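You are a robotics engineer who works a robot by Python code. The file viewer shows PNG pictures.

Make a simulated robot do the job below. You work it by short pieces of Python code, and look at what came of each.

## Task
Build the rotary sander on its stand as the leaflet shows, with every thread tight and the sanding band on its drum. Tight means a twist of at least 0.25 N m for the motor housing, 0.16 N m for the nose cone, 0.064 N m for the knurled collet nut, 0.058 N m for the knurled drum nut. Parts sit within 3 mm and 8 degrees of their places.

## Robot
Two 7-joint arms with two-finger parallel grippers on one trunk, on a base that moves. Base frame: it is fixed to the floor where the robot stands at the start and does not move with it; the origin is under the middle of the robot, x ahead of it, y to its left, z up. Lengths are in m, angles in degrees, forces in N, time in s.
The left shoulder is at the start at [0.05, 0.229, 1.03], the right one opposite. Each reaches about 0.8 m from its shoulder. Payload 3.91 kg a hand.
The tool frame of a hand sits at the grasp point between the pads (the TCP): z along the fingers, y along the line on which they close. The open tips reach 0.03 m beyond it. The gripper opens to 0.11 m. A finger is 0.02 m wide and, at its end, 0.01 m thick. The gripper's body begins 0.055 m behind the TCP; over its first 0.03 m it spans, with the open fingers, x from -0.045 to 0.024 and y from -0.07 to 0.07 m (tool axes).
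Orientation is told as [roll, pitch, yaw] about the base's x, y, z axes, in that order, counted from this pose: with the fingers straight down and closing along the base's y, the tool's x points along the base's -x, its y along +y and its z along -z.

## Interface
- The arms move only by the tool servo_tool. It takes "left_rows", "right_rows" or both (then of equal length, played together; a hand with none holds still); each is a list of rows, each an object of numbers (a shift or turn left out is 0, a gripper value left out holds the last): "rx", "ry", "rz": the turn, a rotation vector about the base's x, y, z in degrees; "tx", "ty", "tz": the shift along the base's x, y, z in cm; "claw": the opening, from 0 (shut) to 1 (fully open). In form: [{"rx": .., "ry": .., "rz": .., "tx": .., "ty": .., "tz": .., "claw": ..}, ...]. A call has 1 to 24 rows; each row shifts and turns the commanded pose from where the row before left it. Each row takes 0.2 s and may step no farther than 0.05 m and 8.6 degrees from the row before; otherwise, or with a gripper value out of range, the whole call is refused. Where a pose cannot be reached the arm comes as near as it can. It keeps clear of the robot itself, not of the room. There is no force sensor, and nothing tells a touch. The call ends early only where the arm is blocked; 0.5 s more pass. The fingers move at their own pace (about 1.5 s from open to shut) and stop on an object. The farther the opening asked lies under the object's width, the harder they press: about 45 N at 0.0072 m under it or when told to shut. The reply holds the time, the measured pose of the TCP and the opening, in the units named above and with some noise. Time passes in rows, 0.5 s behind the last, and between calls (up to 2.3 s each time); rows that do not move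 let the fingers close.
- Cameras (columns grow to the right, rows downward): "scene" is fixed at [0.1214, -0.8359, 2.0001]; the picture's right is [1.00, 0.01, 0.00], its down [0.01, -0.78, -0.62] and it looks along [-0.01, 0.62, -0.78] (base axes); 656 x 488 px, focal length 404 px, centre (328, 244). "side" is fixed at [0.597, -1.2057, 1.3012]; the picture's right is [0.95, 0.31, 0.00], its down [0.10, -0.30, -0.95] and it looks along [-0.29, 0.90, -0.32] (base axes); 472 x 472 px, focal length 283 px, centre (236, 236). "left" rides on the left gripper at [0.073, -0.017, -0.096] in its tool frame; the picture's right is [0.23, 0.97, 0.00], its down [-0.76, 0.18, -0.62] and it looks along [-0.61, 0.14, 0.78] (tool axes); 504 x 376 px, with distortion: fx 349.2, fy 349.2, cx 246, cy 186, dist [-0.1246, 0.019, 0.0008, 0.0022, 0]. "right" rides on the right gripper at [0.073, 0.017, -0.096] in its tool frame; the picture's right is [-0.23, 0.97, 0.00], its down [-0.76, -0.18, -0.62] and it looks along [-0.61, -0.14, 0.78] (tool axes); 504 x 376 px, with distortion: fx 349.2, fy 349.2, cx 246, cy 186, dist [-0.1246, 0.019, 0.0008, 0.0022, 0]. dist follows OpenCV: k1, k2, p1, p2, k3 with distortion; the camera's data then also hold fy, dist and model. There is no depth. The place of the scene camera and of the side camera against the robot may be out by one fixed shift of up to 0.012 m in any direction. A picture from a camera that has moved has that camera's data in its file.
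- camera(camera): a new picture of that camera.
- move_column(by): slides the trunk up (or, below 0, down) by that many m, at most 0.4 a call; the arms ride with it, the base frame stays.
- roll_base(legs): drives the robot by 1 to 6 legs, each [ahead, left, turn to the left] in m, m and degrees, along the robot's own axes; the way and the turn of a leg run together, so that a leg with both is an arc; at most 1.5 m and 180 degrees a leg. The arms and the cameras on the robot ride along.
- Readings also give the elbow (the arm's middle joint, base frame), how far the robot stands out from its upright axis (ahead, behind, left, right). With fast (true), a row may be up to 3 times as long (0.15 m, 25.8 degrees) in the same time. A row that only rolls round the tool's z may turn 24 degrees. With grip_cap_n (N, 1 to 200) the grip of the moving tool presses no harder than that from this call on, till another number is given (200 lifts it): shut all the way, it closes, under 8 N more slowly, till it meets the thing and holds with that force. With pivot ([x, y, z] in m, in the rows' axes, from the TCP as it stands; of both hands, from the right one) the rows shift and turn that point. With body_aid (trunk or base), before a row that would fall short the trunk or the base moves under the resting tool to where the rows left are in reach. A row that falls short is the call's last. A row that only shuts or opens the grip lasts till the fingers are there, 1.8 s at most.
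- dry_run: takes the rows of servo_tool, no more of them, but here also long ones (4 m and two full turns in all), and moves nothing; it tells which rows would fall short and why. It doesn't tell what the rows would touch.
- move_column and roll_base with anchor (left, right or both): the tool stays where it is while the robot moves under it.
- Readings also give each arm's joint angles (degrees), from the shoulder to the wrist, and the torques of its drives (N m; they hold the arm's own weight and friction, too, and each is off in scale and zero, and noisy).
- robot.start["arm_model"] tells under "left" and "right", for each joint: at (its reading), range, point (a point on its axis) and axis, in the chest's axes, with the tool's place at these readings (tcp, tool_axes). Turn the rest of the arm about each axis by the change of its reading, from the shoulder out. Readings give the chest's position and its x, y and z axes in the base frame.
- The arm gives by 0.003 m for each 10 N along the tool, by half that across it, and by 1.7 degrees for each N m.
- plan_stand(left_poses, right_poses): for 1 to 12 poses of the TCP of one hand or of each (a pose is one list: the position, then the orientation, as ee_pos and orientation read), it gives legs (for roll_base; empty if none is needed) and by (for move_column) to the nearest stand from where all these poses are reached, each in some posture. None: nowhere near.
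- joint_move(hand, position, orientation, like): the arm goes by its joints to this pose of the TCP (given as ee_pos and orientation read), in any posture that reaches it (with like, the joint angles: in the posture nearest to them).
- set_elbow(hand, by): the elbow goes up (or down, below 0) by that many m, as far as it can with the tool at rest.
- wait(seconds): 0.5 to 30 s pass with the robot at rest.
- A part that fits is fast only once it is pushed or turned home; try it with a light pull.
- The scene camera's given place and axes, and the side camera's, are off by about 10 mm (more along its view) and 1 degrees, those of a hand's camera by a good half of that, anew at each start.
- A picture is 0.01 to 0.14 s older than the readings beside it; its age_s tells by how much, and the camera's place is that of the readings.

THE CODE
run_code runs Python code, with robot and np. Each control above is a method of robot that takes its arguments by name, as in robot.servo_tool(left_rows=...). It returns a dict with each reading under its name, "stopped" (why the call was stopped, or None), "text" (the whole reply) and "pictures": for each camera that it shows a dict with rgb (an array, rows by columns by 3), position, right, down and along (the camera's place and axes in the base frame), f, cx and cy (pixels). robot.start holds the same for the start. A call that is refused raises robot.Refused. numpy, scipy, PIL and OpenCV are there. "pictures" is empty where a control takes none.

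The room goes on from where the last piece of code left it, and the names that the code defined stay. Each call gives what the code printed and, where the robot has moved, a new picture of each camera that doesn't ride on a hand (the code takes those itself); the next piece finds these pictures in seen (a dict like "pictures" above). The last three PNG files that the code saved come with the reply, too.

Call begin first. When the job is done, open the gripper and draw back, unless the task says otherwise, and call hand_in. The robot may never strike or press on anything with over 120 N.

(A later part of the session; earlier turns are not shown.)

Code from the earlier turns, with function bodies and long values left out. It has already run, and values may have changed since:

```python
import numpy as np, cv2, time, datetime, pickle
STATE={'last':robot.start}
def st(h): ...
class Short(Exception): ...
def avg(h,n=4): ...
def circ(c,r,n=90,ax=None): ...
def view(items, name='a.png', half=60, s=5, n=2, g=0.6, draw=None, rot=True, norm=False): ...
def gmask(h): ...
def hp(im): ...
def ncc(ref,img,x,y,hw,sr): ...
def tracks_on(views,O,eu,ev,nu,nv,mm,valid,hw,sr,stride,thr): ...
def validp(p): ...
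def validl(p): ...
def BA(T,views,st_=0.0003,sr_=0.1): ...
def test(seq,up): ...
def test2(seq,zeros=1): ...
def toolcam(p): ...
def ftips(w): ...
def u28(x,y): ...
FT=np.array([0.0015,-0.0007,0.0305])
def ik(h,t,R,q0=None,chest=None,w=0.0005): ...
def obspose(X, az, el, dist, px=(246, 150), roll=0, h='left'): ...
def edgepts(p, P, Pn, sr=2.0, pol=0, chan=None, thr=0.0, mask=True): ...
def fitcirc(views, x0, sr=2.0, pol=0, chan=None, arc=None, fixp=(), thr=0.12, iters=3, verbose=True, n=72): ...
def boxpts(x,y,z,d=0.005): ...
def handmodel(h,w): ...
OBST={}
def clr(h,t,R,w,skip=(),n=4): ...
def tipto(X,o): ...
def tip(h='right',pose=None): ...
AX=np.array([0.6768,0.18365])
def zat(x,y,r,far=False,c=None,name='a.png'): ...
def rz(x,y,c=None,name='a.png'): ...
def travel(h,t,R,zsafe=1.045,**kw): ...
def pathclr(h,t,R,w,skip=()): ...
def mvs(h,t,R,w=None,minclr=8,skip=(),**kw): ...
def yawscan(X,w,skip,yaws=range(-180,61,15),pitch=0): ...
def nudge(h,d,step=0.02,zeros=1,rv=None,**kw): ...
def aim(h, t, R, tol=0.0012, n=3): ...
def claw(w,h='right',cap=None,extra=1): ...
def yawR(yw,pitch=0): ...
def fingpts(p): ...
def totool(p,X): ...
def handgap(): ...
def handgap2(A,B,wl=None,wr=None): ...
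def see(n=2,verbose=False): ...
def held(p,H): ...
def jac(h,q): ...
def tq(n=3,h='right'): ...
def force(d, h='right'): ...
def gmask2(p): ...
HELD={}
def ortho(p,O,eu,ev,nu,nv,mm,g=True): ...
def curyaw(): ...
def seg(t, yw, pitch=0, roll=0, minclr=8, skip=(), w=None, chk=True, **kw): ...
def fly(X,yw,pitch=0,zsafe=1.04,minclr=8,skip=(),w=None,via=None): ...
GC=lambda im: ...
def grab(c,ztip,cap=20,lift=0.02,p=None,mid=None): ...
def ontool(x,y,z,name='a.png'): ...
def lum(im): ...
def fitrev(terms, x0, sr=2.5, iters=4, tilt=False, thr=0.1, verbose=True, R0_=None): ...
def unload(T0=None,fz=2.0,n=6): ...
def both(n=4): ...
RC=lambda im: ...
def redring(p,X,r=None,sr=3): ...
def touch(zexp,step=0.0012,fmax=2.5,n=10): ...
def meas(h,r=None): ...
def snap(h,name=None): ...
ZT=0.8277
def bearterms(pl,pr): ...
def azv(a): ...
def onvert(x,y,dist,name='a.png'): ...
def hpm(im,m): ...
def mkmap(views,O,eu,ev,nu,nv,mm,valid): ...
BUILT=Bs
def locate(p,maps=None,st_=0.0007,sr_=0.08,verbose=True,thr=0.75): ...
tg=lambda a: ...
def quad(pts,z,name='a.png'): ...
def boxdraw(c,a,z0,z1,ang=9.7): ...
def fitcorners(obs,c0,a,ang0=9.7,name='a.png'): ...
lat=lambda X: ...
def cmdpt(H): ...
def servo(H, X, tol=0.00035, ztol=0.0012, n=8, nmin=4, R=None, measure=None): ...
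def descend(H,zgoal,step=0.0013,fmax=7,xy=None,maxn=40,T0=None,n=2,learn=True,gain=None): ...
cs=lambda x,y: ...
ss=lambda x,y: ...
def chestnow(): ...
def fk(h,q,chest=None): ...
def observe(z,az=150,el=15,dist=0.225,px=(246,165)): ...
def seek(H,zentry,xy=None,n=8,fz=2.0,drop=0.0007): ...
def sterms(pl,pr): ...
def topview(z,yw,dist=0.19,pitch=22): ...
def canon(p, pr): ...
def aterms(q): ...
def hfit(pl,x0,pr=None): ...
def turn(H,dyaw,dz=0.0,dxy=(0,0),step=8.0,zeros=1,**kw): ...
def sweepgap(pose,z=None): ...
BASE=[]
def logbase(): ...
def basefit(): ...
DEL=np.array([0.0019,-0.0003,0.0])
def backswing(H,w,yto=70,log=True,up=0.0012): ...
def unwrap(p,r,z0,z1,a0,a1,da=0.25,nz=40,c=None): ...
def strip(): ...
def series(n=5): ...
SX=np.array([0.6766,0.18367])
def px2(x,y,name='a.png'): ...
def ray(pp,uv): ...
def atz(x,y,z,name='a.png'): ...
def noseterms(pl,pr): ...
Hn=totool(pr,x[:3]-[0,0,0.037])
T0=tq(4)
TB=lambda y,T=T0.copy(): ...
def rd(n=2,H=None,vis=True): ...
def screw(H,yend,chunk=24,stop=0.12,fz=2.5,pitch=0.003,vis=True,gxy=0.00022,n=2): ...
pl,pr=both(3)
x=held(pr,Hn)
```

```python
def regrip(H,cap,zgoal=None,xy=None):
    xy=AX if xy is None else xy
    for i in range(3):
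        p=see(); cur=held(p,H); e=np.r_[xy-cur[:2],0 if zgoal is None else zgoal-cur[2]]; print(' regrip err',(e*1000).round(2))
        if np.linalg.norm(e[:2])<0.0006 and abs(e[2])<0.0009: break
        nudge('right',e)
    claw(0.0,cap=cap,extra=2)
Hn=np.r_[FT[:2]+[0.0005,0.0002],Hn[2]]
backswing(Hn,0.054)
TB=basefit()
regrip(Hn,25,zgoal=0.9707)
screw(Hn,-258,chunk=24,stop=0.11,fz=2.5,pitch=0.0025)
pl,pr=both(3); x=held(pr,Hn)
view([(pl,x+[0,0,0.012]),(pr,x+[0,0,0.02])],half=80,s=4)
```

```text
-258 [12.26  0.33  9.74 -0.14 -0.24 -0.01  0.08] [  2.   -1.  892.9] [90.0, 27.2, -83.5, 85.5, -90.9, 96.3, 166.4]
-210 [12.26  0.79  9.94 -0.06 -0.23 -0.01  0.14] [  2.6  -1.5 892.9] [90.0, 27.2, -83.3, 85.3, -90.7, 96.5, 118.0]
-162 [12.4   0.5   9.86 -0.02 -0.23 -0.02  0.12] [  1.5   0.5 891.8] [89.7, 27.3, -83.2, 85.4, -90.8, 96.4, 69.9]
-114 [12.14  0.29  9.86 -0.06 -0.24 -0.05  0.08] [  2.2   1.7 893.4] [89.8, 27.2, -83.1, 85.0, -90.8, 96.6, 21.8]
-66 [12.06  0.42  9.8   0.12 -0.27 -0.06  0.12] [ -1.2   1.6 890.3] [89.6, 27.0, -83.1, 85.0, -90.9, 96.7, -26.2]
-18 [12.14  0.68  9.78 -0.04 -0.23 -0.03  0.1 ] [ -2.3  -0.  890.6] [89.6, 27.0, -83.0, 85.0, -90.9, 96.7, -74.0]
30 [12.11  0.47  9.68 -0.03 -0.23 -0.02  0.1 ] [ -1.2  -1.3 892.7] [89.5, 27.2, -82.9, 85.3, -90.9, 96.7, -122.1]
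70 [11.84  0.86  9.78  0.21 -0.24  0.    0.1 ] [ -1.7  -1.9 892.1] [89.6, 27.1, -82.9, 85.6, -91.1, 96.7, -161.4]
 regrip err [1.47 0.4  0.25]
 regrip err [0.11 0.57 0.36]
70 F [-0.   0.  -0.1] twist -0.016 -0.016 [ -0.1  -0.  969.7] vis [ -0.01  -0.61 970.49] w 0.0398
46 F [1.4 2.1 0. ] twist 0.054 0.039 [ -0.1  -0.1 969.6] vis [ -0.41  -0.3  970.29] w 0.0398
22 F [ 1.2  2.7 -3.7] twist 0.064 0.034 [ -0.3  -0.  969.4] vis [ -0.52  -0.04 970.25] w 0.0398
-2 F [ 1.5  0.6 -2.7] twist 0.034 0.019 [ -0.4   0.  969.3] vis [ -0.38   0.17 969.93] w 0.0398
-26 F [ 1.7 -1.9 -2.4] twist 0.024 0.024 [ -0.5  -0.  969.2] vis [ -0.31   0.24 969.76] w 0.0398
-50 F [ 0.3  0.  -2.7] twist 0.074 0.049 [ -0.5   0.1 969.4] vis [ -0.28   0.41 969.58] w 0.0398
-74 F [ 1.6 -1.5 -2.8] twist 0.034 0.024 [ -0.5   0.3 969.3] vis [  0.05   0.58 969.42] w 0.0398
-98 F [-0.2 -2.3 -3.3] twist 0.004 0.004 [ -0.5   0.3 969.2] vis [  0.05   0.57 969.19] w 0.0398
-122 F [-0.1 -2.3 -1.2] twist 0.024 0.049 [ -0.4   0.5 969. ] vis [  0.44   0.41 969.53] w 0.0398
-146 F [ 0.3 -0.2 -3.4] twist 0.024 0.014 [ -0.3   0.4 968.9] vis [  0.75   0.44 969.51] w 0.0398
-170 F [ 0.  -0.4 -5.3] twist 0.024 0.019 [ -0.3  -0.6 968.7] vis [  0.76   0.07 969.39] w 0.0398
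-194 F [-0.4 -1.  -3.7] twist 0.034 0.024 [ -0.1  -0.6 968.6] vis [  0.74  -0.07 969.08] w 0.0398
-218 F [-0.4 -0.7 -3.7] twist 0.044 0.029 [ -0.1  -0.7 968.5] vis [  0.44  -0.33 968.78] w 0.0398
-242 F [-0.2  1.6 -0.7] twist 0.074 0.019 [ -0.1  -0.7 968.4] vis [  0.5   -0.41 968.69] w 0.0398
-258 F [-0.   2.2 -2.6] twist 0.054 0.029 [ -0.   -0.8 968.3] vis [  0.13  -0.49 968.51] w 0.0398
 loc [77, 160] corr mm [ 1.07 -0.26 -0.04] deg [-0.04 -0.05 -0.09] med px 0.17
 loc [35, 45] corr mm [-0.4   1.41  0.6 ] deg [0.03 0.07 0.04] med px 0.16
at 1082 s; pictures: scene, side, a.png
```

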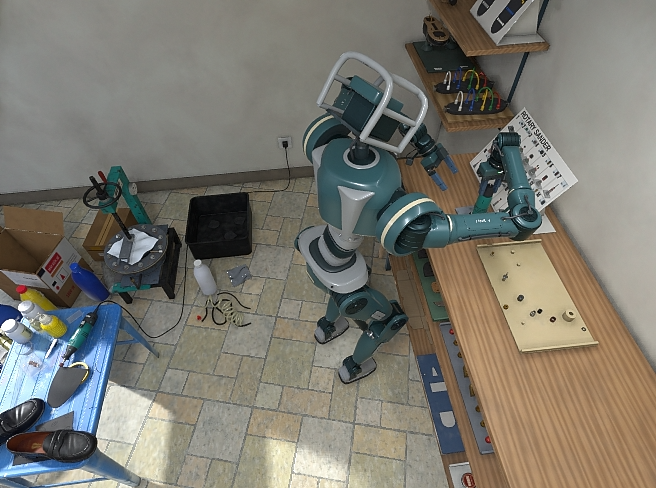

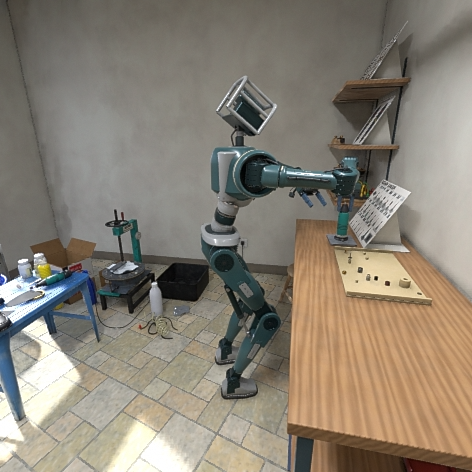

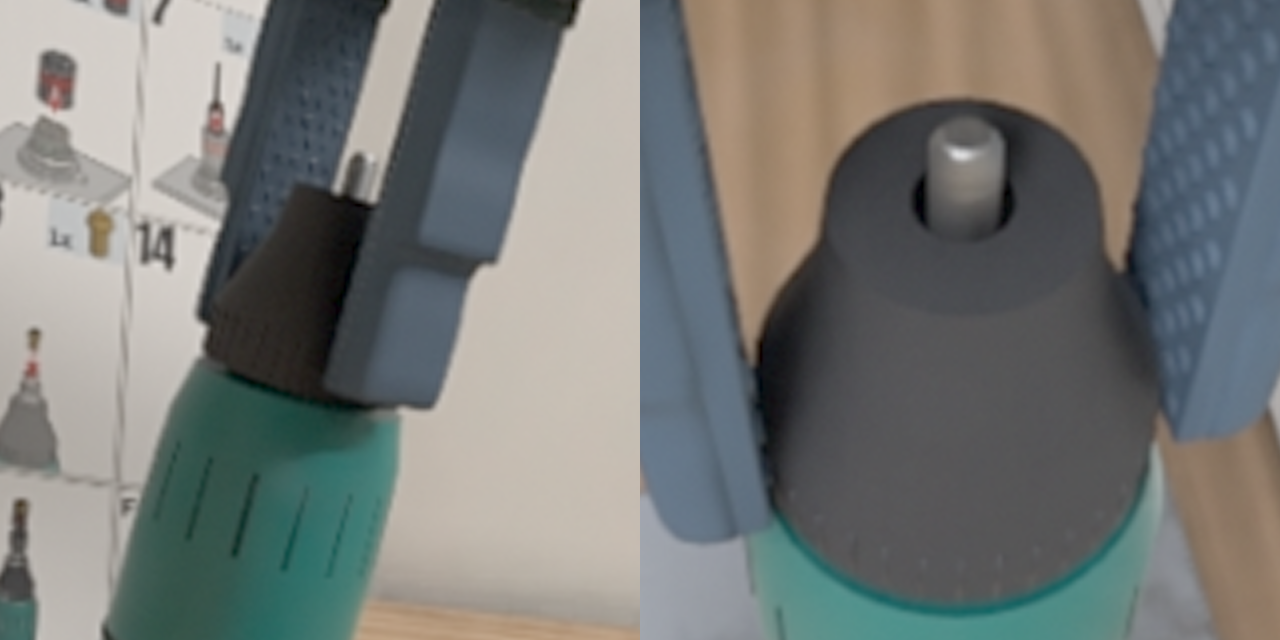

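```python
backswing(Hn,0.054,log=False)
regrip(Hn,25,zgoal=0.9683)
r=screw(Hn,-258,chunk=12,stop=0.12,fz=2.0,pitch=0.0025)
pl,pr=both(3); x=held(pr,Hn)
view([(pl,x+[0,0,0.012]),(pr,x+[0,0,0.02])],half=80,s=4)
```

```text
regrip err [ 0.39 -0.4  -0.23]
70 F [-1.9 -0.  -0.3] twist -0.066 -0.046 [  0.8   1.1 968.6] vis [  0.18   0.48 968.58] w 0.0398
58 F [-1.7 -0.1 -0.4] twist 0.004 0.014 [  1.1   0.9 968.6] vis [  0.28   0.66 968.53] w 0.0398
46 F [-0.5 -1.8 -0.5] twist 0.064 0.049 [  1.2   0.8 968.5] vis [  0.47   0.44 968.56] w 0.0398
34 F [ 1.   2.5 -0.1] twist 0.034 0.039 [ -0.3   0.6 969.3] vis [  0.27   0.52 968.59] w 0.0398
22 F [-0.   0.3 -0.2] twist 0.034 0.004 [ -0.3   0.3 969.3] vis [  0.48   0.42 968.58] w 0.0397
10 F [-1.2  2.2 -2. ] twist 0.044 0.024 [ -0.2   0.2 969.2] vis [  0.48   0.27 968.31] w 0.0397
-2 F [ 0.2  3.  -3.5] twist 0.034 0.024 [  1.7  -0.  969.3] vis [  0.78   0.09 968.19] w 0.0397
-14 F [ 0.1  1.  -3.5] twist 0.034 0.029 [  1.7  -0.2 969.3] vis [  0.68  -0.15 968.06] w 0.0397
-26 F [-0.  -0.3 -3.2] twist 0.034 0.024 [  1.4  -0.7 968.5] vis [  0.61  -0.27 967.97] w 0.0397
-38 F [-0.2  0.1 -3. ] twist 0.034 0.014 [  1.2  -0.8 968.4] vis [  0.6   -0.35 967.86] w 0.0397
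-50 F [ 0.1  2.2 -3.2] twist 0.034 0.024 [  1.   -0.9 968.4] vis [  0.38  -0.5  967.78] w 0.0397
-62 F [-0.   0.  -0.4] twist 0.034 0.004 [  0.8  -1.  968.3] vis [  0.26  -0.4  967.71] w 0.0397
-74 F [-0.5 -1.9 -2.9] twist 0.034 0.019 [  1.    0.3 968. ] vis [  0.11  -0.57 967.6 ] w 0.0397
-86 F [-0.2 -0.4 -3.6] twist 0.034 0.009 [  0.7   0.2 968. ] vis [  0.01  -0.46 967.61] w 0.0397
-98 F [-0.1 -0.2 -3.1] twist 0.004 -0.016 [  0.7   0.3 967.9] vis [ -0.22  -0.4  967.42] w 0.0397
-110 F [ 1.9 -0.2 -0.8] twist -0.006 -0.001 [  0.5  -0.5 967. ] vis [ -0.31  -0.46 967.61] w 0.0397
-122 F [ 2.   0.  -2.3] twist 0.034 0.014 [  0.3  -0.4 967. ] vis [ -0.19  -0.27 967.66] w 0.0397
-134 F [ 0.2 -0.3 -1. ] twist 0.034 0.004 [  0.   -0.2 966.9] vis [ -0.16  -0.2  967.73] w 0.0397
-146 F [-0.  -0.2 -0.5] twist 0.044 0.019 [ -0.5   0.2 967.2] vis [ -0.2   -0.03 967.82] w 0.0397
-158 F [ 1.3  0.1 -3. ] twist 0.024 0.019 [ -0.4   0.4 967.2] vis [ -0.31  -0.09 967.75] w 0.0397
-170 F [ 0.4 -0.1 -4.8] twist 0.024 0.029 [ -0.4   0.7 967.1] vis [ -0.37  -0.19 967.59] w 0.0397
-182 F [-0.3 -0.1 -3. ] twist 0.014 -0.006 [  0.6   0.1 966.9] vis [ -0.14   0.07 967.72] w 0.0397
-194 F [-0.2 -2.3 -3.3] twist 0.034 0.024 [  0.7   0.3 966.8] vis [ -0.34   0.02 967.55] w 0.0397
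-206 F [ 1.  -2.3 -1.4] twist 0.064 0.029 [  0.9   0.4 966.8] vis [ -0.32   0.23 967.27] w 0.0396
-218 F [-0.4 -0.9 -0.9] twist 0.024 0.034 [  0.6   0.8 966.8] vis [ -0.21   0.33 967.13] w 0.0396
-230 F [-0.4 -0.5 -0.6] twist 0.004 0.004 [  0.8   0.9 966.7] vis [ -0.17   0.57 966.95] w 0.0396
-242 F [-0.4 -0.  -0.4] twist 0.064 0.014 [  0.9   1.  966.7] vis [  0.03   0.55 966.95] w 0.0396
-254 F [-0.2  0.1 -3.1] twist 0.074 0.069 [  1.1   1.1 966.6] vis [  0.08   0.55 966.87] w 0.0397
-258 F [-1.9 -1.7 -1.8] twist 0.154 0.119 [  1.3   0.9 966.6] vis [  0.11   0.38 966.83] w 0.0397
twist up
 loc [80, 166] corr mm [ 1.05 -0.25 -0.12] deg [-0.04 -0.08 -0.09] med px 0.17
 loc [32, 50] corr mm [-1.81  0.83  0.58] deg [0.04 0.07 0.02] med px 0.17
at 1129 s; pictures: scene, side, a.png
```

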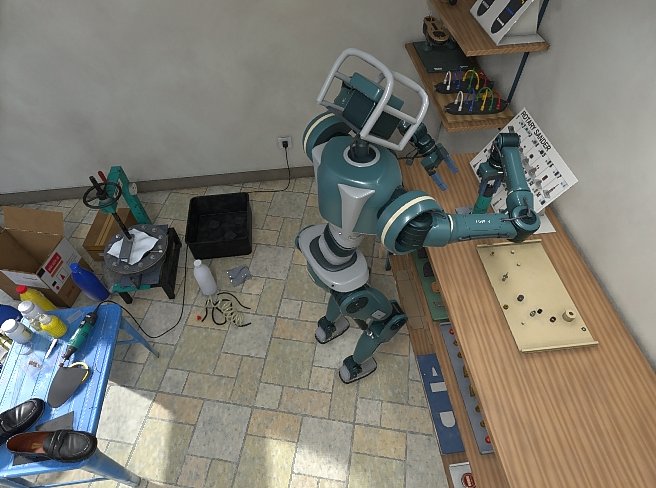

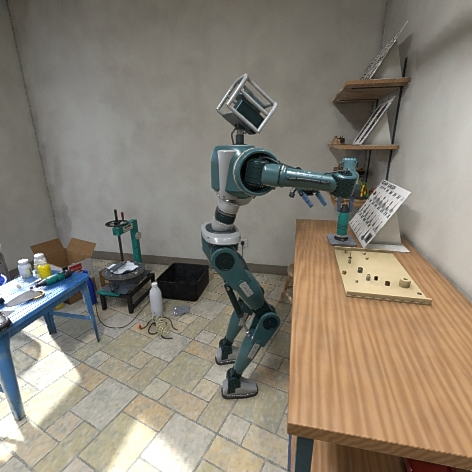

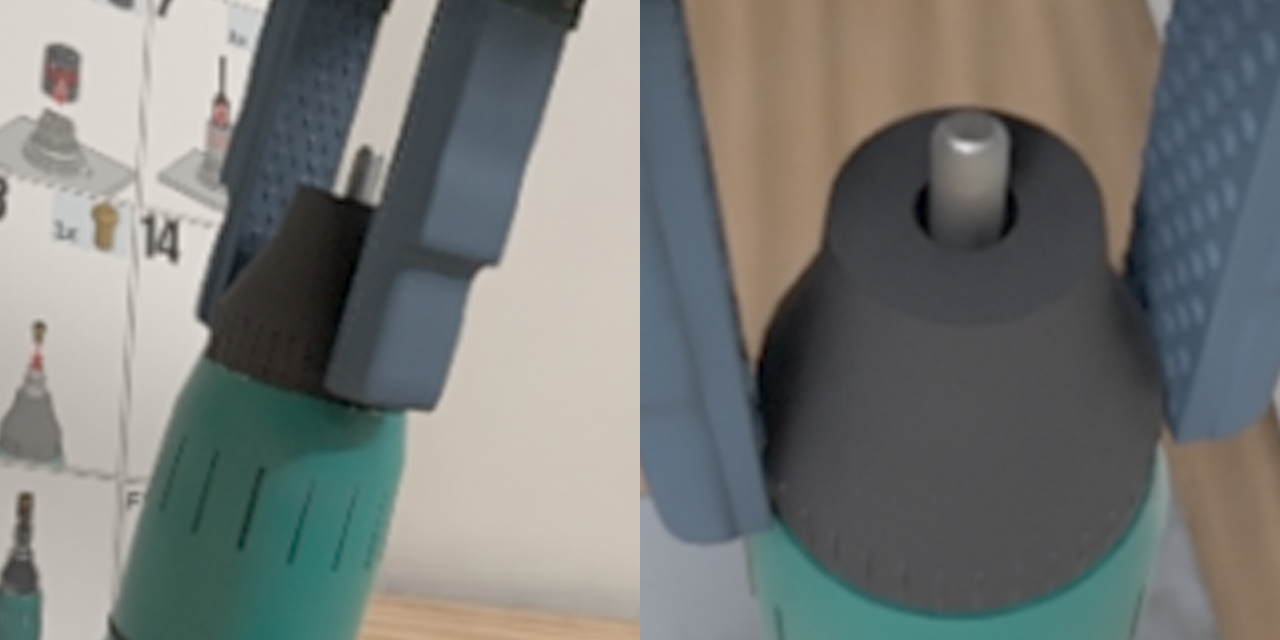

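```python
backswing(Hn,0.054,yto=-160,log=False,up=0.0005)
Tz=tq(6); print(Tz); TB=lambda y,T=Tz.copy(): T
regrip(Hn,40,zgoal=0.9668)
print('base7 mean',np.mean([b[1][6] for b in BASE]),Tz[6])
r=screw(Hn,-240,chunk=4,stop=0.31,fz=1.0,pitch=0.002,n=1,vis=False)
pl,pr=both(3); x=held(pr,Hn)
view([(pl,x+[0,0,0.012]),(pr,x+[0,0,0.02])],half=80,s=4)
```

```text
[12.04    0.46    9.6367  0.5917 -0.2483 -0.0483  0.0867]
 regrip err [-0.16 -0.45  0.03]
base7 mean 0.10562500000000001 0.08666666666666667
-160 F [-0.2  0.2 -0. ] twist -0.027 -0.027 [  0.3  -0.8 965.3] w 0.0401
-164 F [0.  0.7 0.3] twist 0.163 0.163 [  0.2  -0.8 965.2] w 0.0401
-167 F [ 0.2  0.2 -0. ] twist 0.183 0.183 [  0.2  -0.9 965.2] w 0.0401
-172 F [0.3 1.6 0.1] twist 0.223 0.223 [  0.2  -0.7 965.2] w 0.0401
-175 F [-1.2  0.1 -2.5] twist 0.253 0.253 [  0.3  -0.8 965.1] w 0.0401
-180 F [-1.4 -0.2 -0.1] twist 0.253 0.253 [  0.2  -0.8 965.1] w 0.0401
-183 F [-0.2  0.2 -2.5] twist 0.363 0.363 [  0.3  -0.8 965.1] w 0.0401
twist up
 loc [78, 149] corr mm [ 1.08 -0.27 -0.12] deg [-0.04 -0.06 -0.09] med px 0.17
 loc [113, 0] corr mm [-1.51 -0.12  0.84] deg [0.06 0.04 0.27] med px 0.21
at 1140 s; pictures: scene, side, a.png
```

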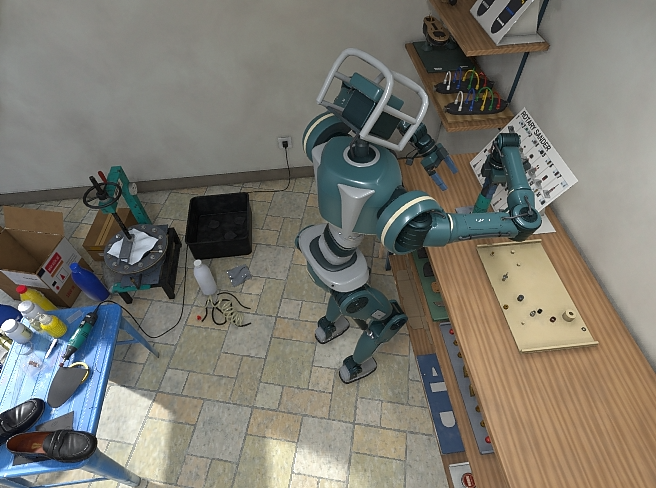

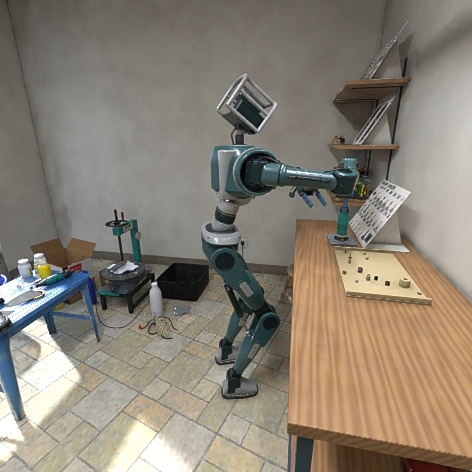

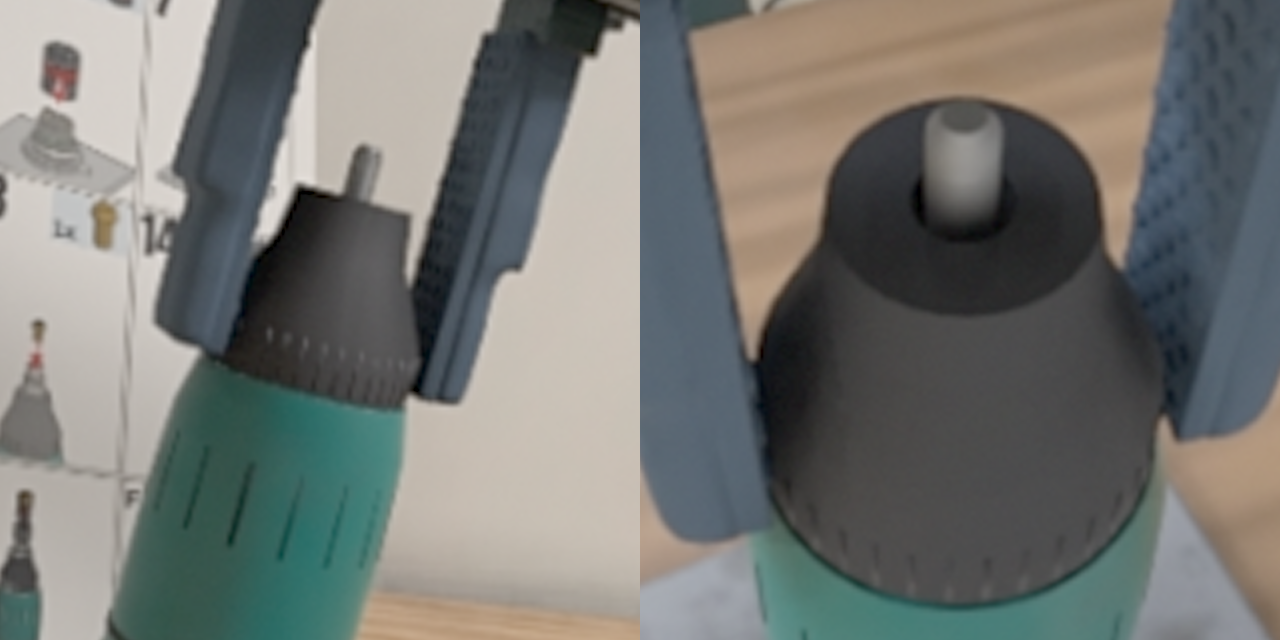

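```python
claw(0.056,cap=20,extra=1); HELD['right']=[]
BUILT[:]=[(0.033,0.8333,0.8433),(0.026,0.849,0.857),(0.025,0.85,0.966),(0.0215,0.96,0.985),(0.017,0.985,0.993),(0.013,0.99,1.005),(0.004,0.96,1.015)]
OBST['nosec']=(AX[0],AX[1],0.0205,0.985); OBST['nosen']=(AX[0],AX[1],0.0135,1.004)
nudge('right',[0,0,0.03],step=0.015); nudge('right',[0,0,0.03],step=0.015)
turn(-DEL,-210-curyaw())
observe(1.005,az=152,el=10,dist=0.225)
pl,pr=both(4)
x=fitrev([(pr,'c',0,0.0043,(0,110),0),(pr,'c',0,0.0117,(0,180),0),(pl,'c',0,0.0117,(110,180),0),(pl,'s',(-0.005,-0.001),0.0117,1,0),(pl,'s',(-0.005,-0.001),0.0117,-1,0)],[*AX,1.0035],sr=2)
s=fitrev([(pl,'s',(-0.008,-0.002),0.003,1,0),(pl,'s',(-0.008,-0.002),0.003,-1,0),(pr,'s',(-0.007,-0.002),0.003,1,0),(pr,'s',(-0.007,-0.002),0.003,-1,0),(pl,'c',0,0.002,(120,180),0),(pr,'c',0,0.002,(0,180),0)],[*AX,1.0138],sr=2)
view([(pl,x[:3]),(pr,x[:3])],half=45,s=7,draw=[circ(x[:3],0.0117,n=24),circ(s[:3],0.002,n=10)],name='b.png')
c=OBST['chuck']; print(c)
yawscan([c[0],c[1],ZT+0.006],0.028,('chuck',),yaws=range(-255,-119,15))
```

```text
left t 1146.8 pos [0.5886 0.2399 1.032 ] ori [-9.1, -45.9, -27.7] w 0.1101 err mm [0. 0. 0.] deg [-0.1  0.1  0.2] q [94.5, 36.0, -94.2, 109.8, -90.4, 40.9, -166.6]
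 loc [0, 133] corr mm [ 1.05  1.17 -0.41] deg [ 0.15 -0.01  0.03] med px 0.1
 loc [63, 50] corr mm [-1.12 -0.82  0.19] deg [ 0.05  0.05 -0.02] med px 0.23
fit [0.6768 0.1838 1.0034] tilt [0. 0.] [(39, -0.12), (72, 0.12), (26, 0.0), (12, -0.56), (12, -0.19)]
fit [0.6764 0.1839 1.0137] tilt [0. 0.] [(12, 0.13), (12, 0.62), (12, -0.63), (12, -0.12), (24, 0.0), (58, -0.0)]
(0.7599, -0.2281, 0.007, 0.847)
-255 [(-3.0, 'fing', 'drum'), (21.0, 'fing', 'peg1'), (27.8, 'fing', 'band')] ik 0.0 [ 77.  86. -95.  95. -93.  73. 115.]
-240 [(-3.4, 'fing', 'drum'), (22.0, 'fing', 'peg1'), (31.6, 'fing', 'band')] ik 0.0 [ 77.  86. -95.  95. -93.  73. 100.]
-225 [(-4.3, 'fing', 'drum'), (22.9, 'fing', 'peg1'), (35.2, 'fing', 'cnut')] ik 0.0 [ 77.  86. -95.  95. -93.  73.  85.]
-210 [(1.7, 'fing', 'drum'), (21.0, 'fing', 'peg1'), (28.1, 'fing', 'cnut')] ik 0.0 [ 77.  86. -95.  95. -93.  73.  70.]
-195 [(6.6, 'fing', 'drum'), (21.9, 'fing', 'peg1'), (22.3, 'fing', 'cnut')] ik 0.0 [ 77.  86. -95.  95. -93.  73.  55.]
-180 [(10.6, 'fing', 'drum'), (19.9, 'fing', 'cnut'), (26.0, 'fing', 'peg1')] ik 0.0 [ 77.  86. -95.  95. -93.  73.  40.]
-165 [(15.0, 'fing', 'drum'), (21.4, 'fing', 'cnut'), (32.1, 'fing', 'peg1')] ik 0.0 [ 77.  86. -95.  95. -93.  73.  24.]
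-150 [(13.1, 'fing', 'drum'), (21.1, 'fing', 'cnut'), (28.9, 'fing', 'band')] ik 0.0 [ 77.  86. -95.  95. -92.  73.   9.]
-135 [(8.8, 'fing', 'drum'), (20.0, 'fing', 'cnut'), (26.3, 'fing', 'band')] ik 0.0 [ 77.  86. -95.  95. -92.  73.  -6.]
-120 [(4.7, 'fing', 'drum'), (23.1, 'fing', 'cnut'), (26.9, 'fing', 'band')] ik 0.0 [ 77.  86. -95.  95. -92.  73. -21.]
at 1147 s; pictures: scene, side, b.png
```

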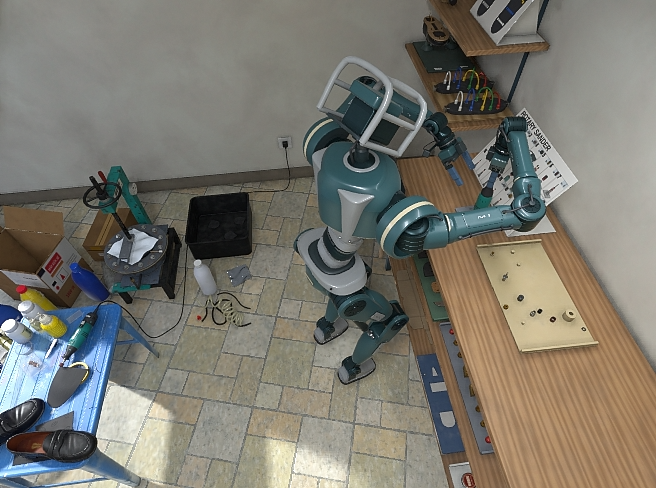

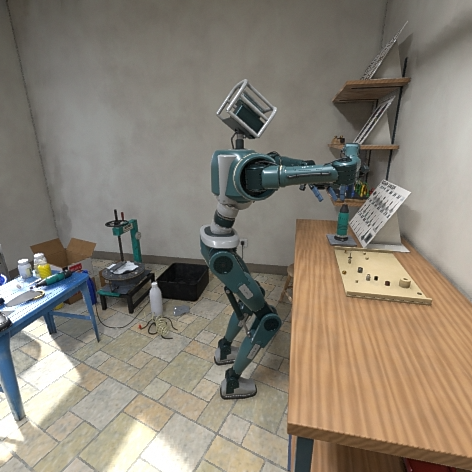

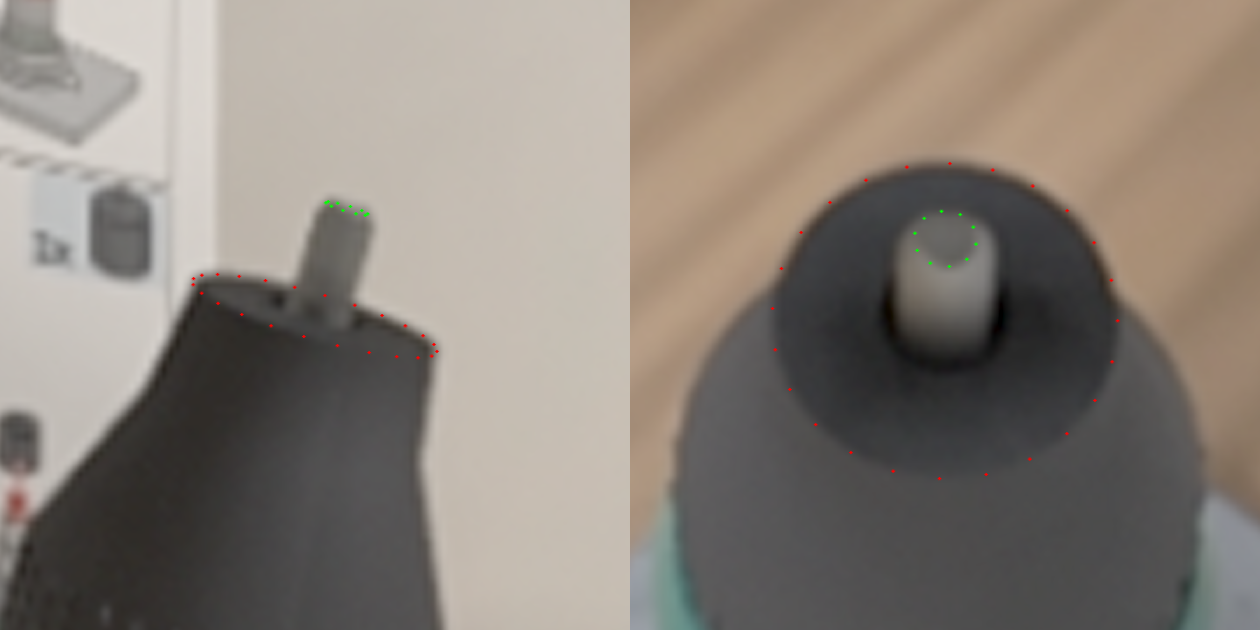

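```python
fly([c[0],c[1],0.862],-165,zsafe=1.07,w=0.028,skip=('chuck',))
p=avg('right',4)
view([(p,np.array([c[0],c[1],0.838]))],half=60,s=8,g=0.6,draw=[circ([c[0],c[1],ZT],0.0065,n=24),circ([c[0],c[1],0.8465],0.0045,n=24)])
```

```text
right t 1155.1 pos [ 0.7571 -0.2291  0.8905] ori [-0.1, 0.0, -165.2] w 0.0279 err mm [0. 0. 0.] deg [ 0.1  0.  -0.2] q [72.1, 87.6, -84.8, 97.3, -92.4, 77.5, 25.2]
at 1155 s; pictures: scene, side, a.png
```

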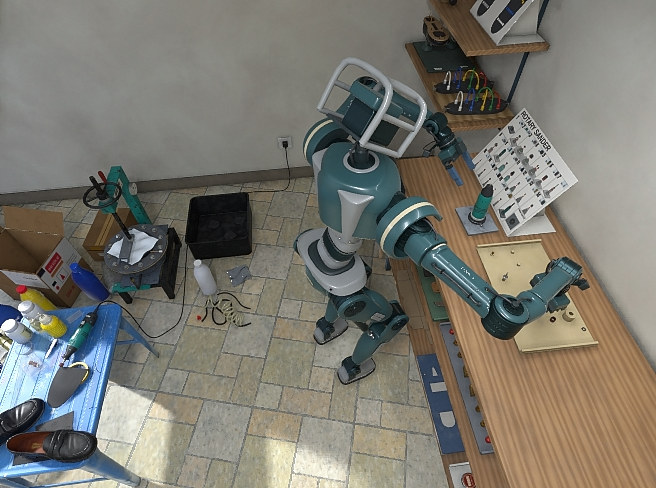

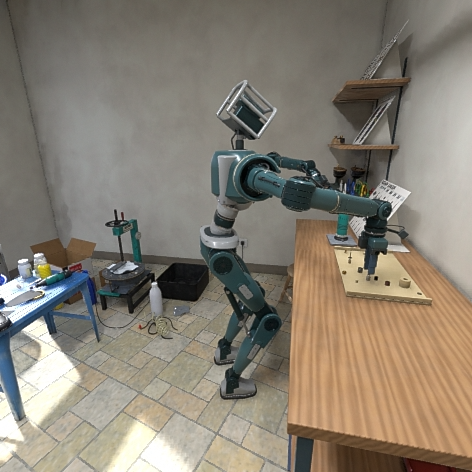

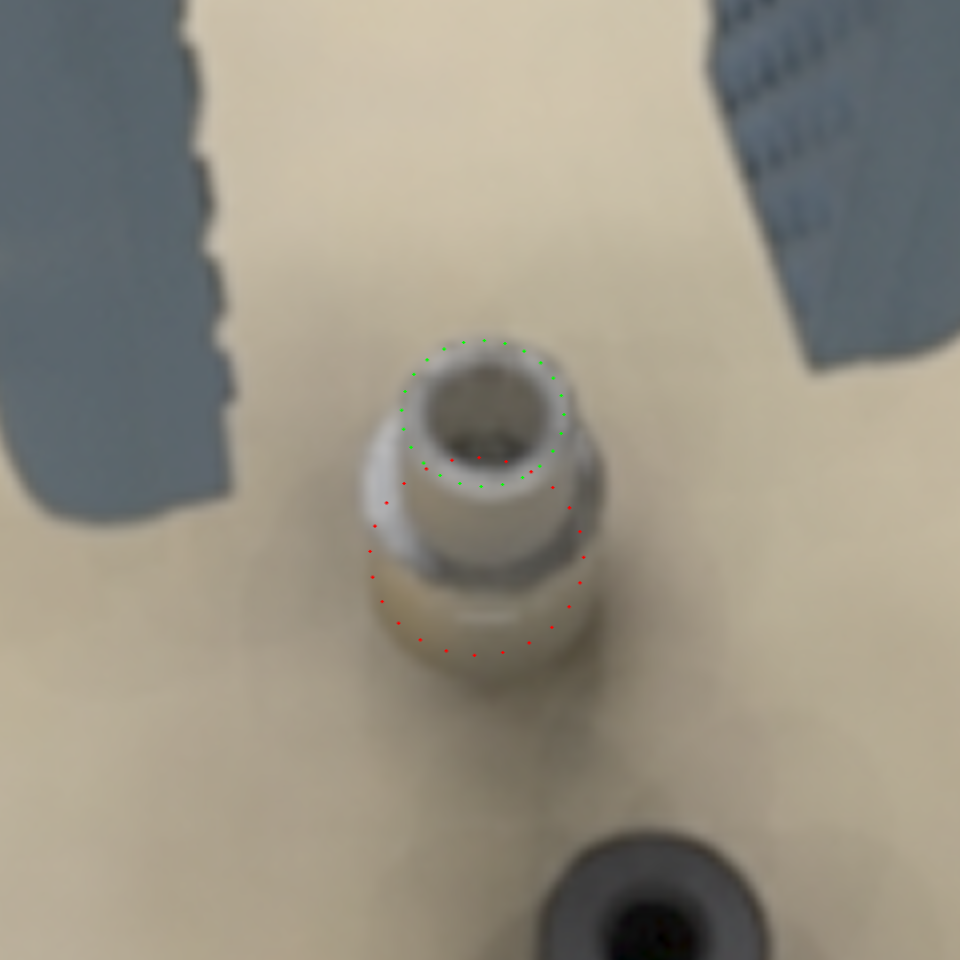

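```python
def ztop(pp,uv,xy):
    o,d=ray(pp,uv); s=((np.array(xy)-o[:2])@d[:2])/(d[:2]@d[:2]); return o+d*s
b=fitcirc([p],[*atz(488,572,ZT)[:2],ZT,0.007],sr=2,arc=(0,75),fixp=(2,3))
top=ztop(*px2(488,412),b[:2]); print(top)
t1=fitcirc([p],[*top,0.0033],sr=2,fixp=(2,),pol=1); t2=fitcirc([p],[*top,0.0049],sr=1.5,fixp=(2,))
print('shoulder',ztop(*px2(484,485),b[:2]))
cC=t1[:2]; zC=top[2]
p0=grab(cC,ZT+0.0035,p=p)
t1=fitcirc([p0],[*cC,zC,t1[3]],sr=5,fixp=(2,),pol=1); d=totool(p0,t1[:3])-FT; print(d*1000)
view([(p0,np.array([*cC,0.838]))],half=60,s=6,draw=[circ(t1[:3],t1[3],n=24),circ([*t1[:2],ZT],0.007,n=24)],name='b.png')
```

```text
circle [ 0.7609 -0.2279  0.8277  0.007 ] n 27 med px 0.12
[ 0.7609 -0.2278  0.8484]
circle [ 0.761  -0.2279  0.8484  0.0034] n 72 med px 0.14
circle [ 0.761  -0.2278  0.8484  0.005 ] n 59 med px 0.12
shoulder [ 0.7609 -0.2278  0.8393]
tip [ 0.7623 -0.2289  0.8326]
circle [ 0.7616 -0.2281  0.8484  0.0032] n 67 med px 0.11
[ -0.489   -1.0347 -15.7879]
at 1157 s; pictures: scene, side, b.png
```

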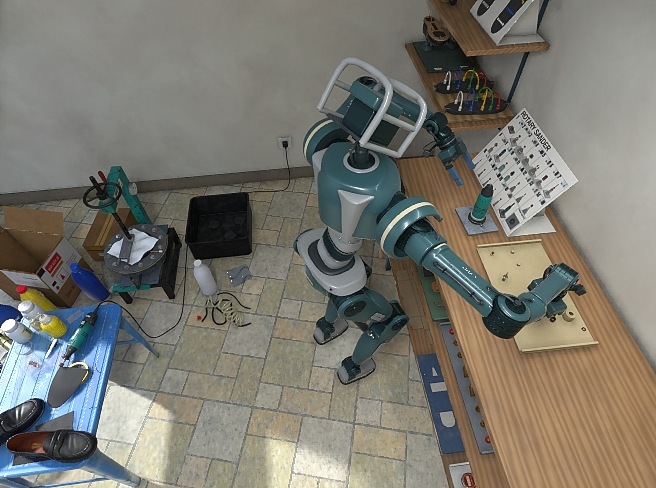

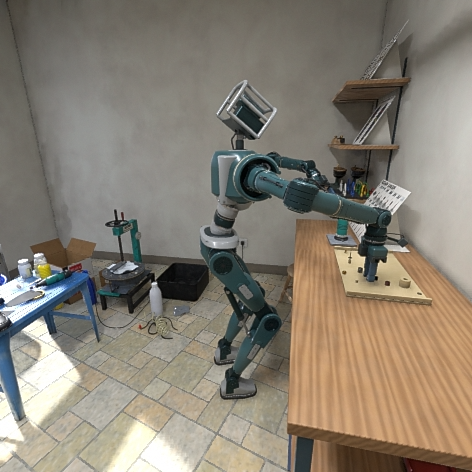

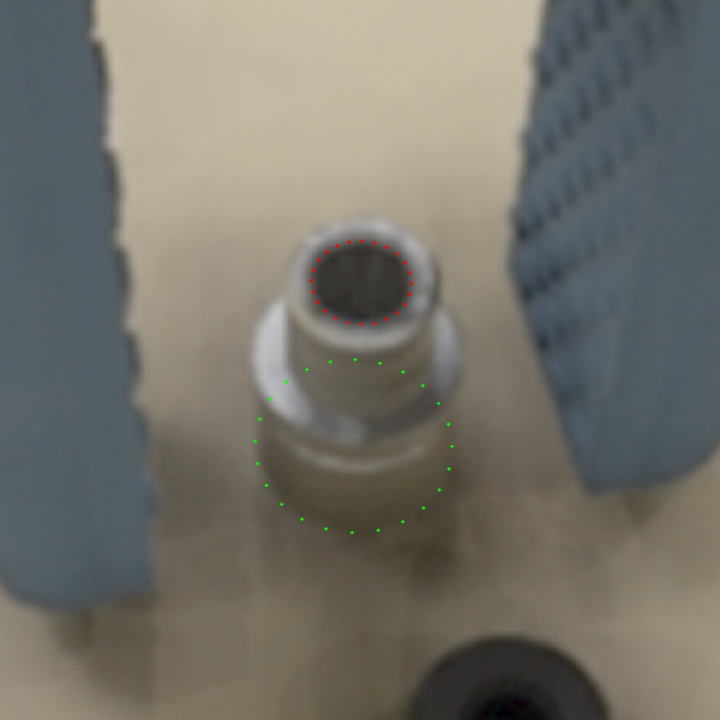

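```python
nudge('right',meas('right')[1]@np.array([-0.0003,-0.0011,0.0014]))
T0=tq(3)
claw(0.0,cap=20,extra=2); print(force(tq()-T0)); st('right')
p1=avg('right',2); t1=fitcirc([p1],[*cC,zC,0.0033],sr=5,fixp=(2,),pol=1); H=totool(p1,t1[:3]); print((H-FT)*1000)
nudge('right',[0,0,0.025],step=0.007)
del OBST['chuck']
HELD['right']=[(H,0.009,-0.022,0.001)]
fly([AX[0],AX[1],1.026],-210,zsafe=1.07,minclr=3)
pl,pr=both()
x0=held(pr,H)
def chuckterms(pl,pr,h=0.0207): return [(pr,'c',0,0.0033,(0,180),1),(pl,'c',-h,0.0066,(0,50),0),(pl,'s',(-0.007,-0.0015),0.005,1,0),(pl,'s',(-0.007,-0.0015),0.005,-1,0)]
x=fitrev(chuckterms(pl,pr),x0,sr=3)
print(x0,(totool(pr,x[:3])-FT)*1000)
view([(pl,x[:3]-[0,0,0.018]),(pr,x[:3]-[0,0,0.012])],half=50,s=6,draw=[circ(x[:3],0.005,n=16),circ(x[:3]-[0,0,0.0207],0.007,n=16),circ([*SX,1.0138],0.002,n=8)])
```

```text
[-0.0118  0.1176  0.2675]
right t 1161.0 pos [ 0.7621 -0.2283  0.8616] ori [-0.1, 0.0, -165.2] w 0.0133 err mm [ 2.1 -0.1  0.8] deg [ 0.1  0.  -0.2] q [69.2, 85.7, -86.5, 94.9, -93.1, 73.0, 24.8]
circle [ 0.762  -0.2282  0.8484  0.0034] n 67 med px 0.14
[ -1.1104   0.4336 -17.4014]
right t 1168.6 pos [0.6745 0.184  1.0563] ori [0.0, 0.2, 150.2] w 0.0133 err mm [0. 0. 0.] deg [-0.1 -0.2  0.2] q [96.7, 26.0, -83.1, 83.4, -85.2, 100.5, 118.1]
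 loc [0, 136] corr mm [ 1.33  1.06 -0.48] deg [ 0.17 -0.    0.02] med px 0.11
 loc [57, 42] corr mm [-0.92  0.04  0.36] deg [ 0.06  0.04 -0.02] med px 0.17
fit [0.6713 0.1849 1.0426] tilt [0. 0.] [(37, -0.13), (20, -0.0), None, (12, -0.13)]
[0.6726 0.1845 1.0431] [ -2.4577   0.7727 -16.9296]
at 1169 s; pictures: scene, side, a.png
```

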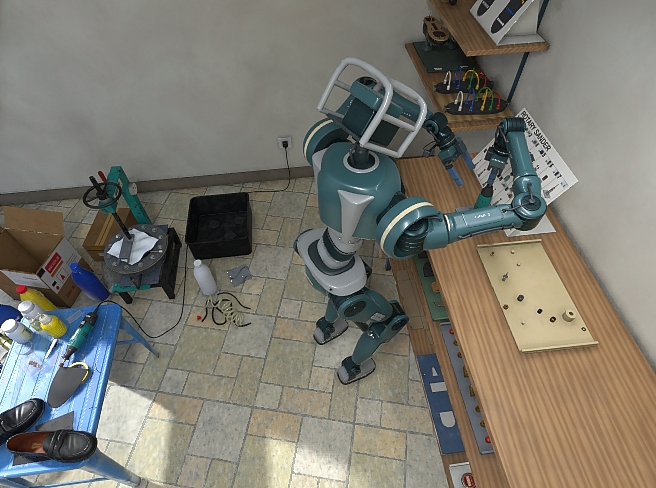

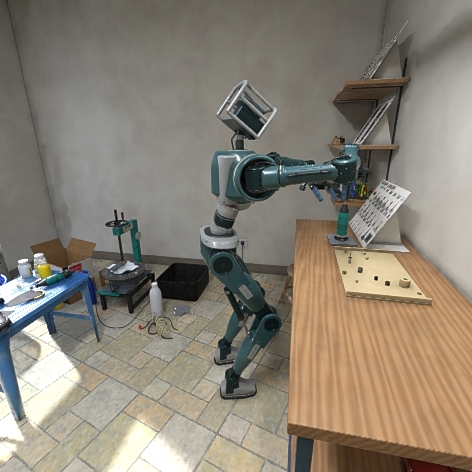

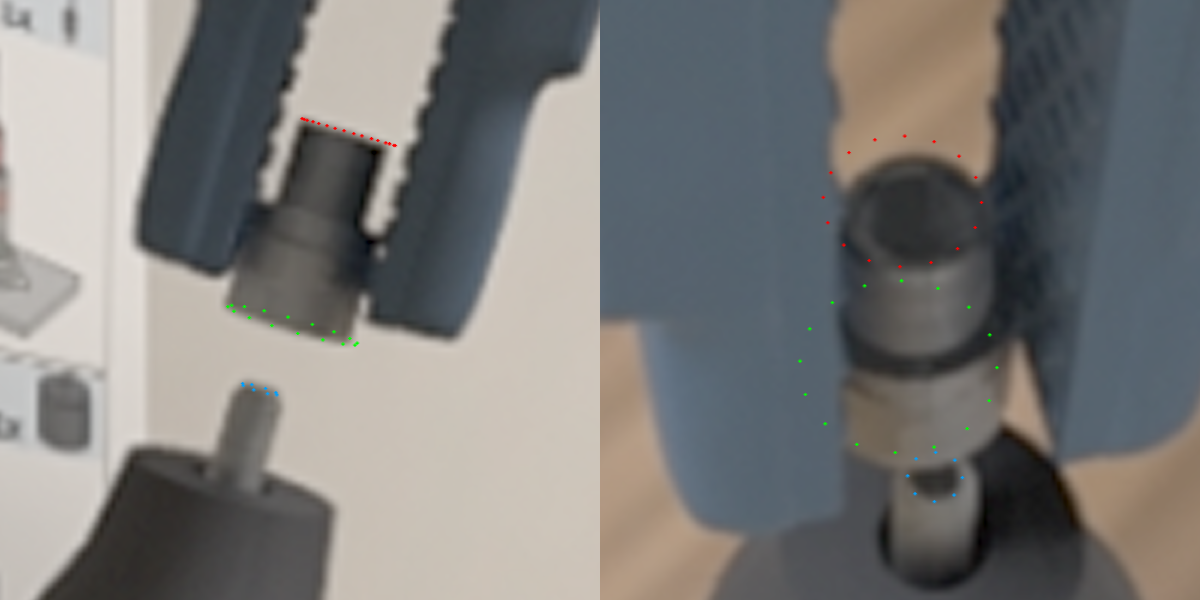

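```python
def chuckterms(pl,pr,h=0.0203): return [(pr,'c',0,0.0046,(115,180),1),(pr,'c',-h,0.0068,(0,50),0),(pl,'c',-h,0.0066,(0,60),1),(pl,'c',0,0.0044,(120,180),1),(pl,'s',(-0.006,-0.0015),0.0047,1,1),(pl,'s',(-0.006,-0.0015),0.0047,-1,1),(pl,'s',(-h+0.0008,-h+0.0028),0.0069,1,1),(pl,'s',(-h+0.0008,-h+0.0028),0.0069,-1,1)]
x=fitrev(chuckterms(pl,pr),x0-[0,0,0.0008],sr=3)
xt=fitrev(chuckterms(pl,pr),x,sr=1.5,tilt=True)
print(x0,(totool(pr,x[:3])-FT)*1000)
view([(pl,x[:3]-[0,0,0.018]),(pr,x[:3]-[0,0,0.012])],half=50,s=6,draw=[circ(x[:3],0.0046,n=16),circ(x[:3]-[0,0,0.0203],0.0068,n=16),circ([*SX,1.0138],0.002,n=8)])
```

```text
fit [0.6724 0.1849 1.0422] tilt [0. 0.] [(26, 0.0), (6, -1.02), (24, -0.13), (24, -0.25), (12, 0.11), (12, 0.14), (12, 0.43), (12, 0.14)]
fit [0.6723 0.1849 1.0422] tilt [-0.9 -2.6] [(26, -0.0), (20, -0.0), (24, 0.07), (24, -0.0), (12, 0.13), (12, 0.12), (12, 0.25), (12, 0.25)]
[0.6726 0.1845 1.0431] [ -1.4469   0.2145 -16.5186]
at 1169 s; pictures: a.png
```

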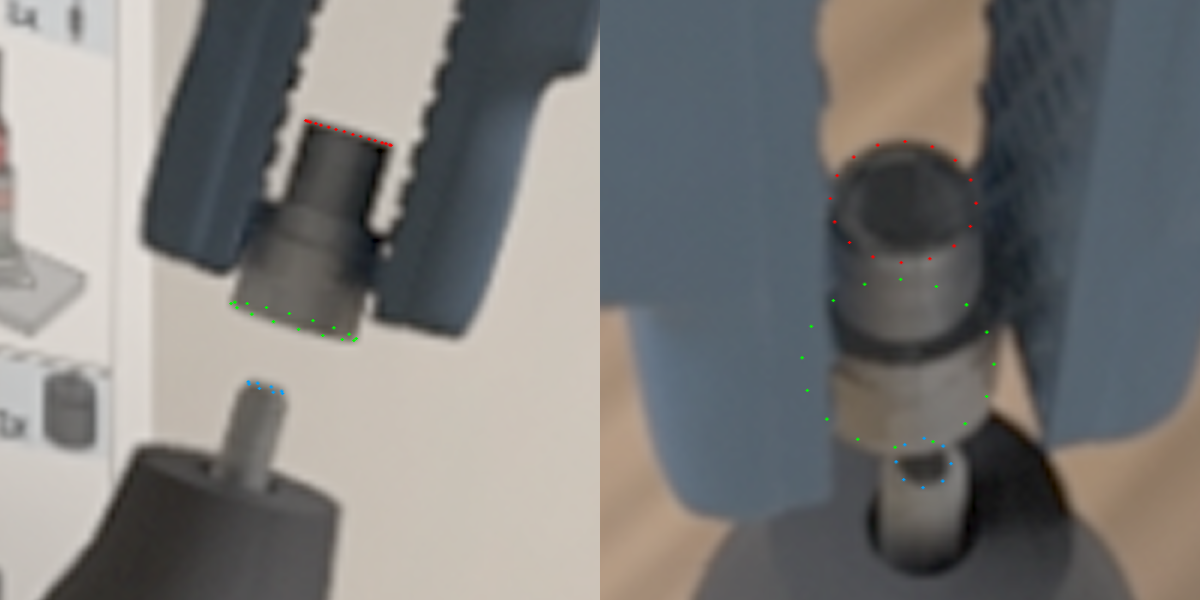

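```python
Hc=totool(pr,np.array([0.6729,0.1847,1.0422-0.0203])); SX=np.array([0.6765,0.1838])
servo(Hc,[*SX,1.017],R=yawR(-210),n=7)
T0=tq(4); STATE['T0']=T0
p=descend(Hc,1.002,step=0.0013,fmax=5,xy=SX,T0=T0)
pl,pr=both(3); x=held(pr,Hc)
view([(pl,x+[0,0,0.005]),(pr,x+[0,0,0.008])],half=50,s=6)
```

```text
err [ 3.6  -0.94 -4.93]  err [-0.07  0.03  0.13]  err [-0.23  0.39 -1.26]  err [-0.08  0.12 -0.9 ]  err [-0.21  0.18  0.58]
  at [ 0.21 -0.17] z 1.0165 lag 0.0 F [0. 0. 0.] w 0.0133
  at [ 0.13 -0.13] z 1.01434 lag -0.9 F [ 0.3  0.  -0.3] w 0.0133
  at [-0.88 -0.27] z 1.01331 lag -0.6 F [ 0.  -0.1 -0.2] w 0.0133
  at [-0.74 -0.31] z 1.01121 lag -1.4 F [ 0.1  0.1 -0.2] w 0.0133
  at [-0.73 -0.37] z 1.01009 lag -1.2 F [ 0.1 -0.1  0.2] w 0.0133
  at [-0.74 -0.4 ] z 1.00899 lag -1.0 F [ 0.1  0.1 -0.4] w 0.0133
  at [-0.65 -0.3 ] z 1.00757 lag -1.1 F [ 0.2  0.2 -0.3] w 0.0133
  at [-0.27 -1.12] z 1.0066 lag -0.8 F [-0.2 -0.3 -0.3] w 0.0133
  at [-0.65 -0.18] z 1.00536 lag -0.7 F [ 0.1 -0.1  0. ] w 0.0133
  at [-0.62 -0.18] z 1.00566 lag 0.9 F [ 0.1  0.3 -5. ] w 0.0133
  at [-0.57 -0.06] z 1.00563 lag 2.1 F [-0.   0.1 -6.3] w 0.0133
  blocked
 loc [0, 136] corr mm [ 1.28  1.1  -0.43] deg [0.16 0.   0.02] med px 0.11
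 loc [69, 41] corr mm [-1.1  -0.19 -0.5 ] deg [0.04 0.06 0.02] med px 0.17
at 1183 s; pictures: scene, side, a.png
```

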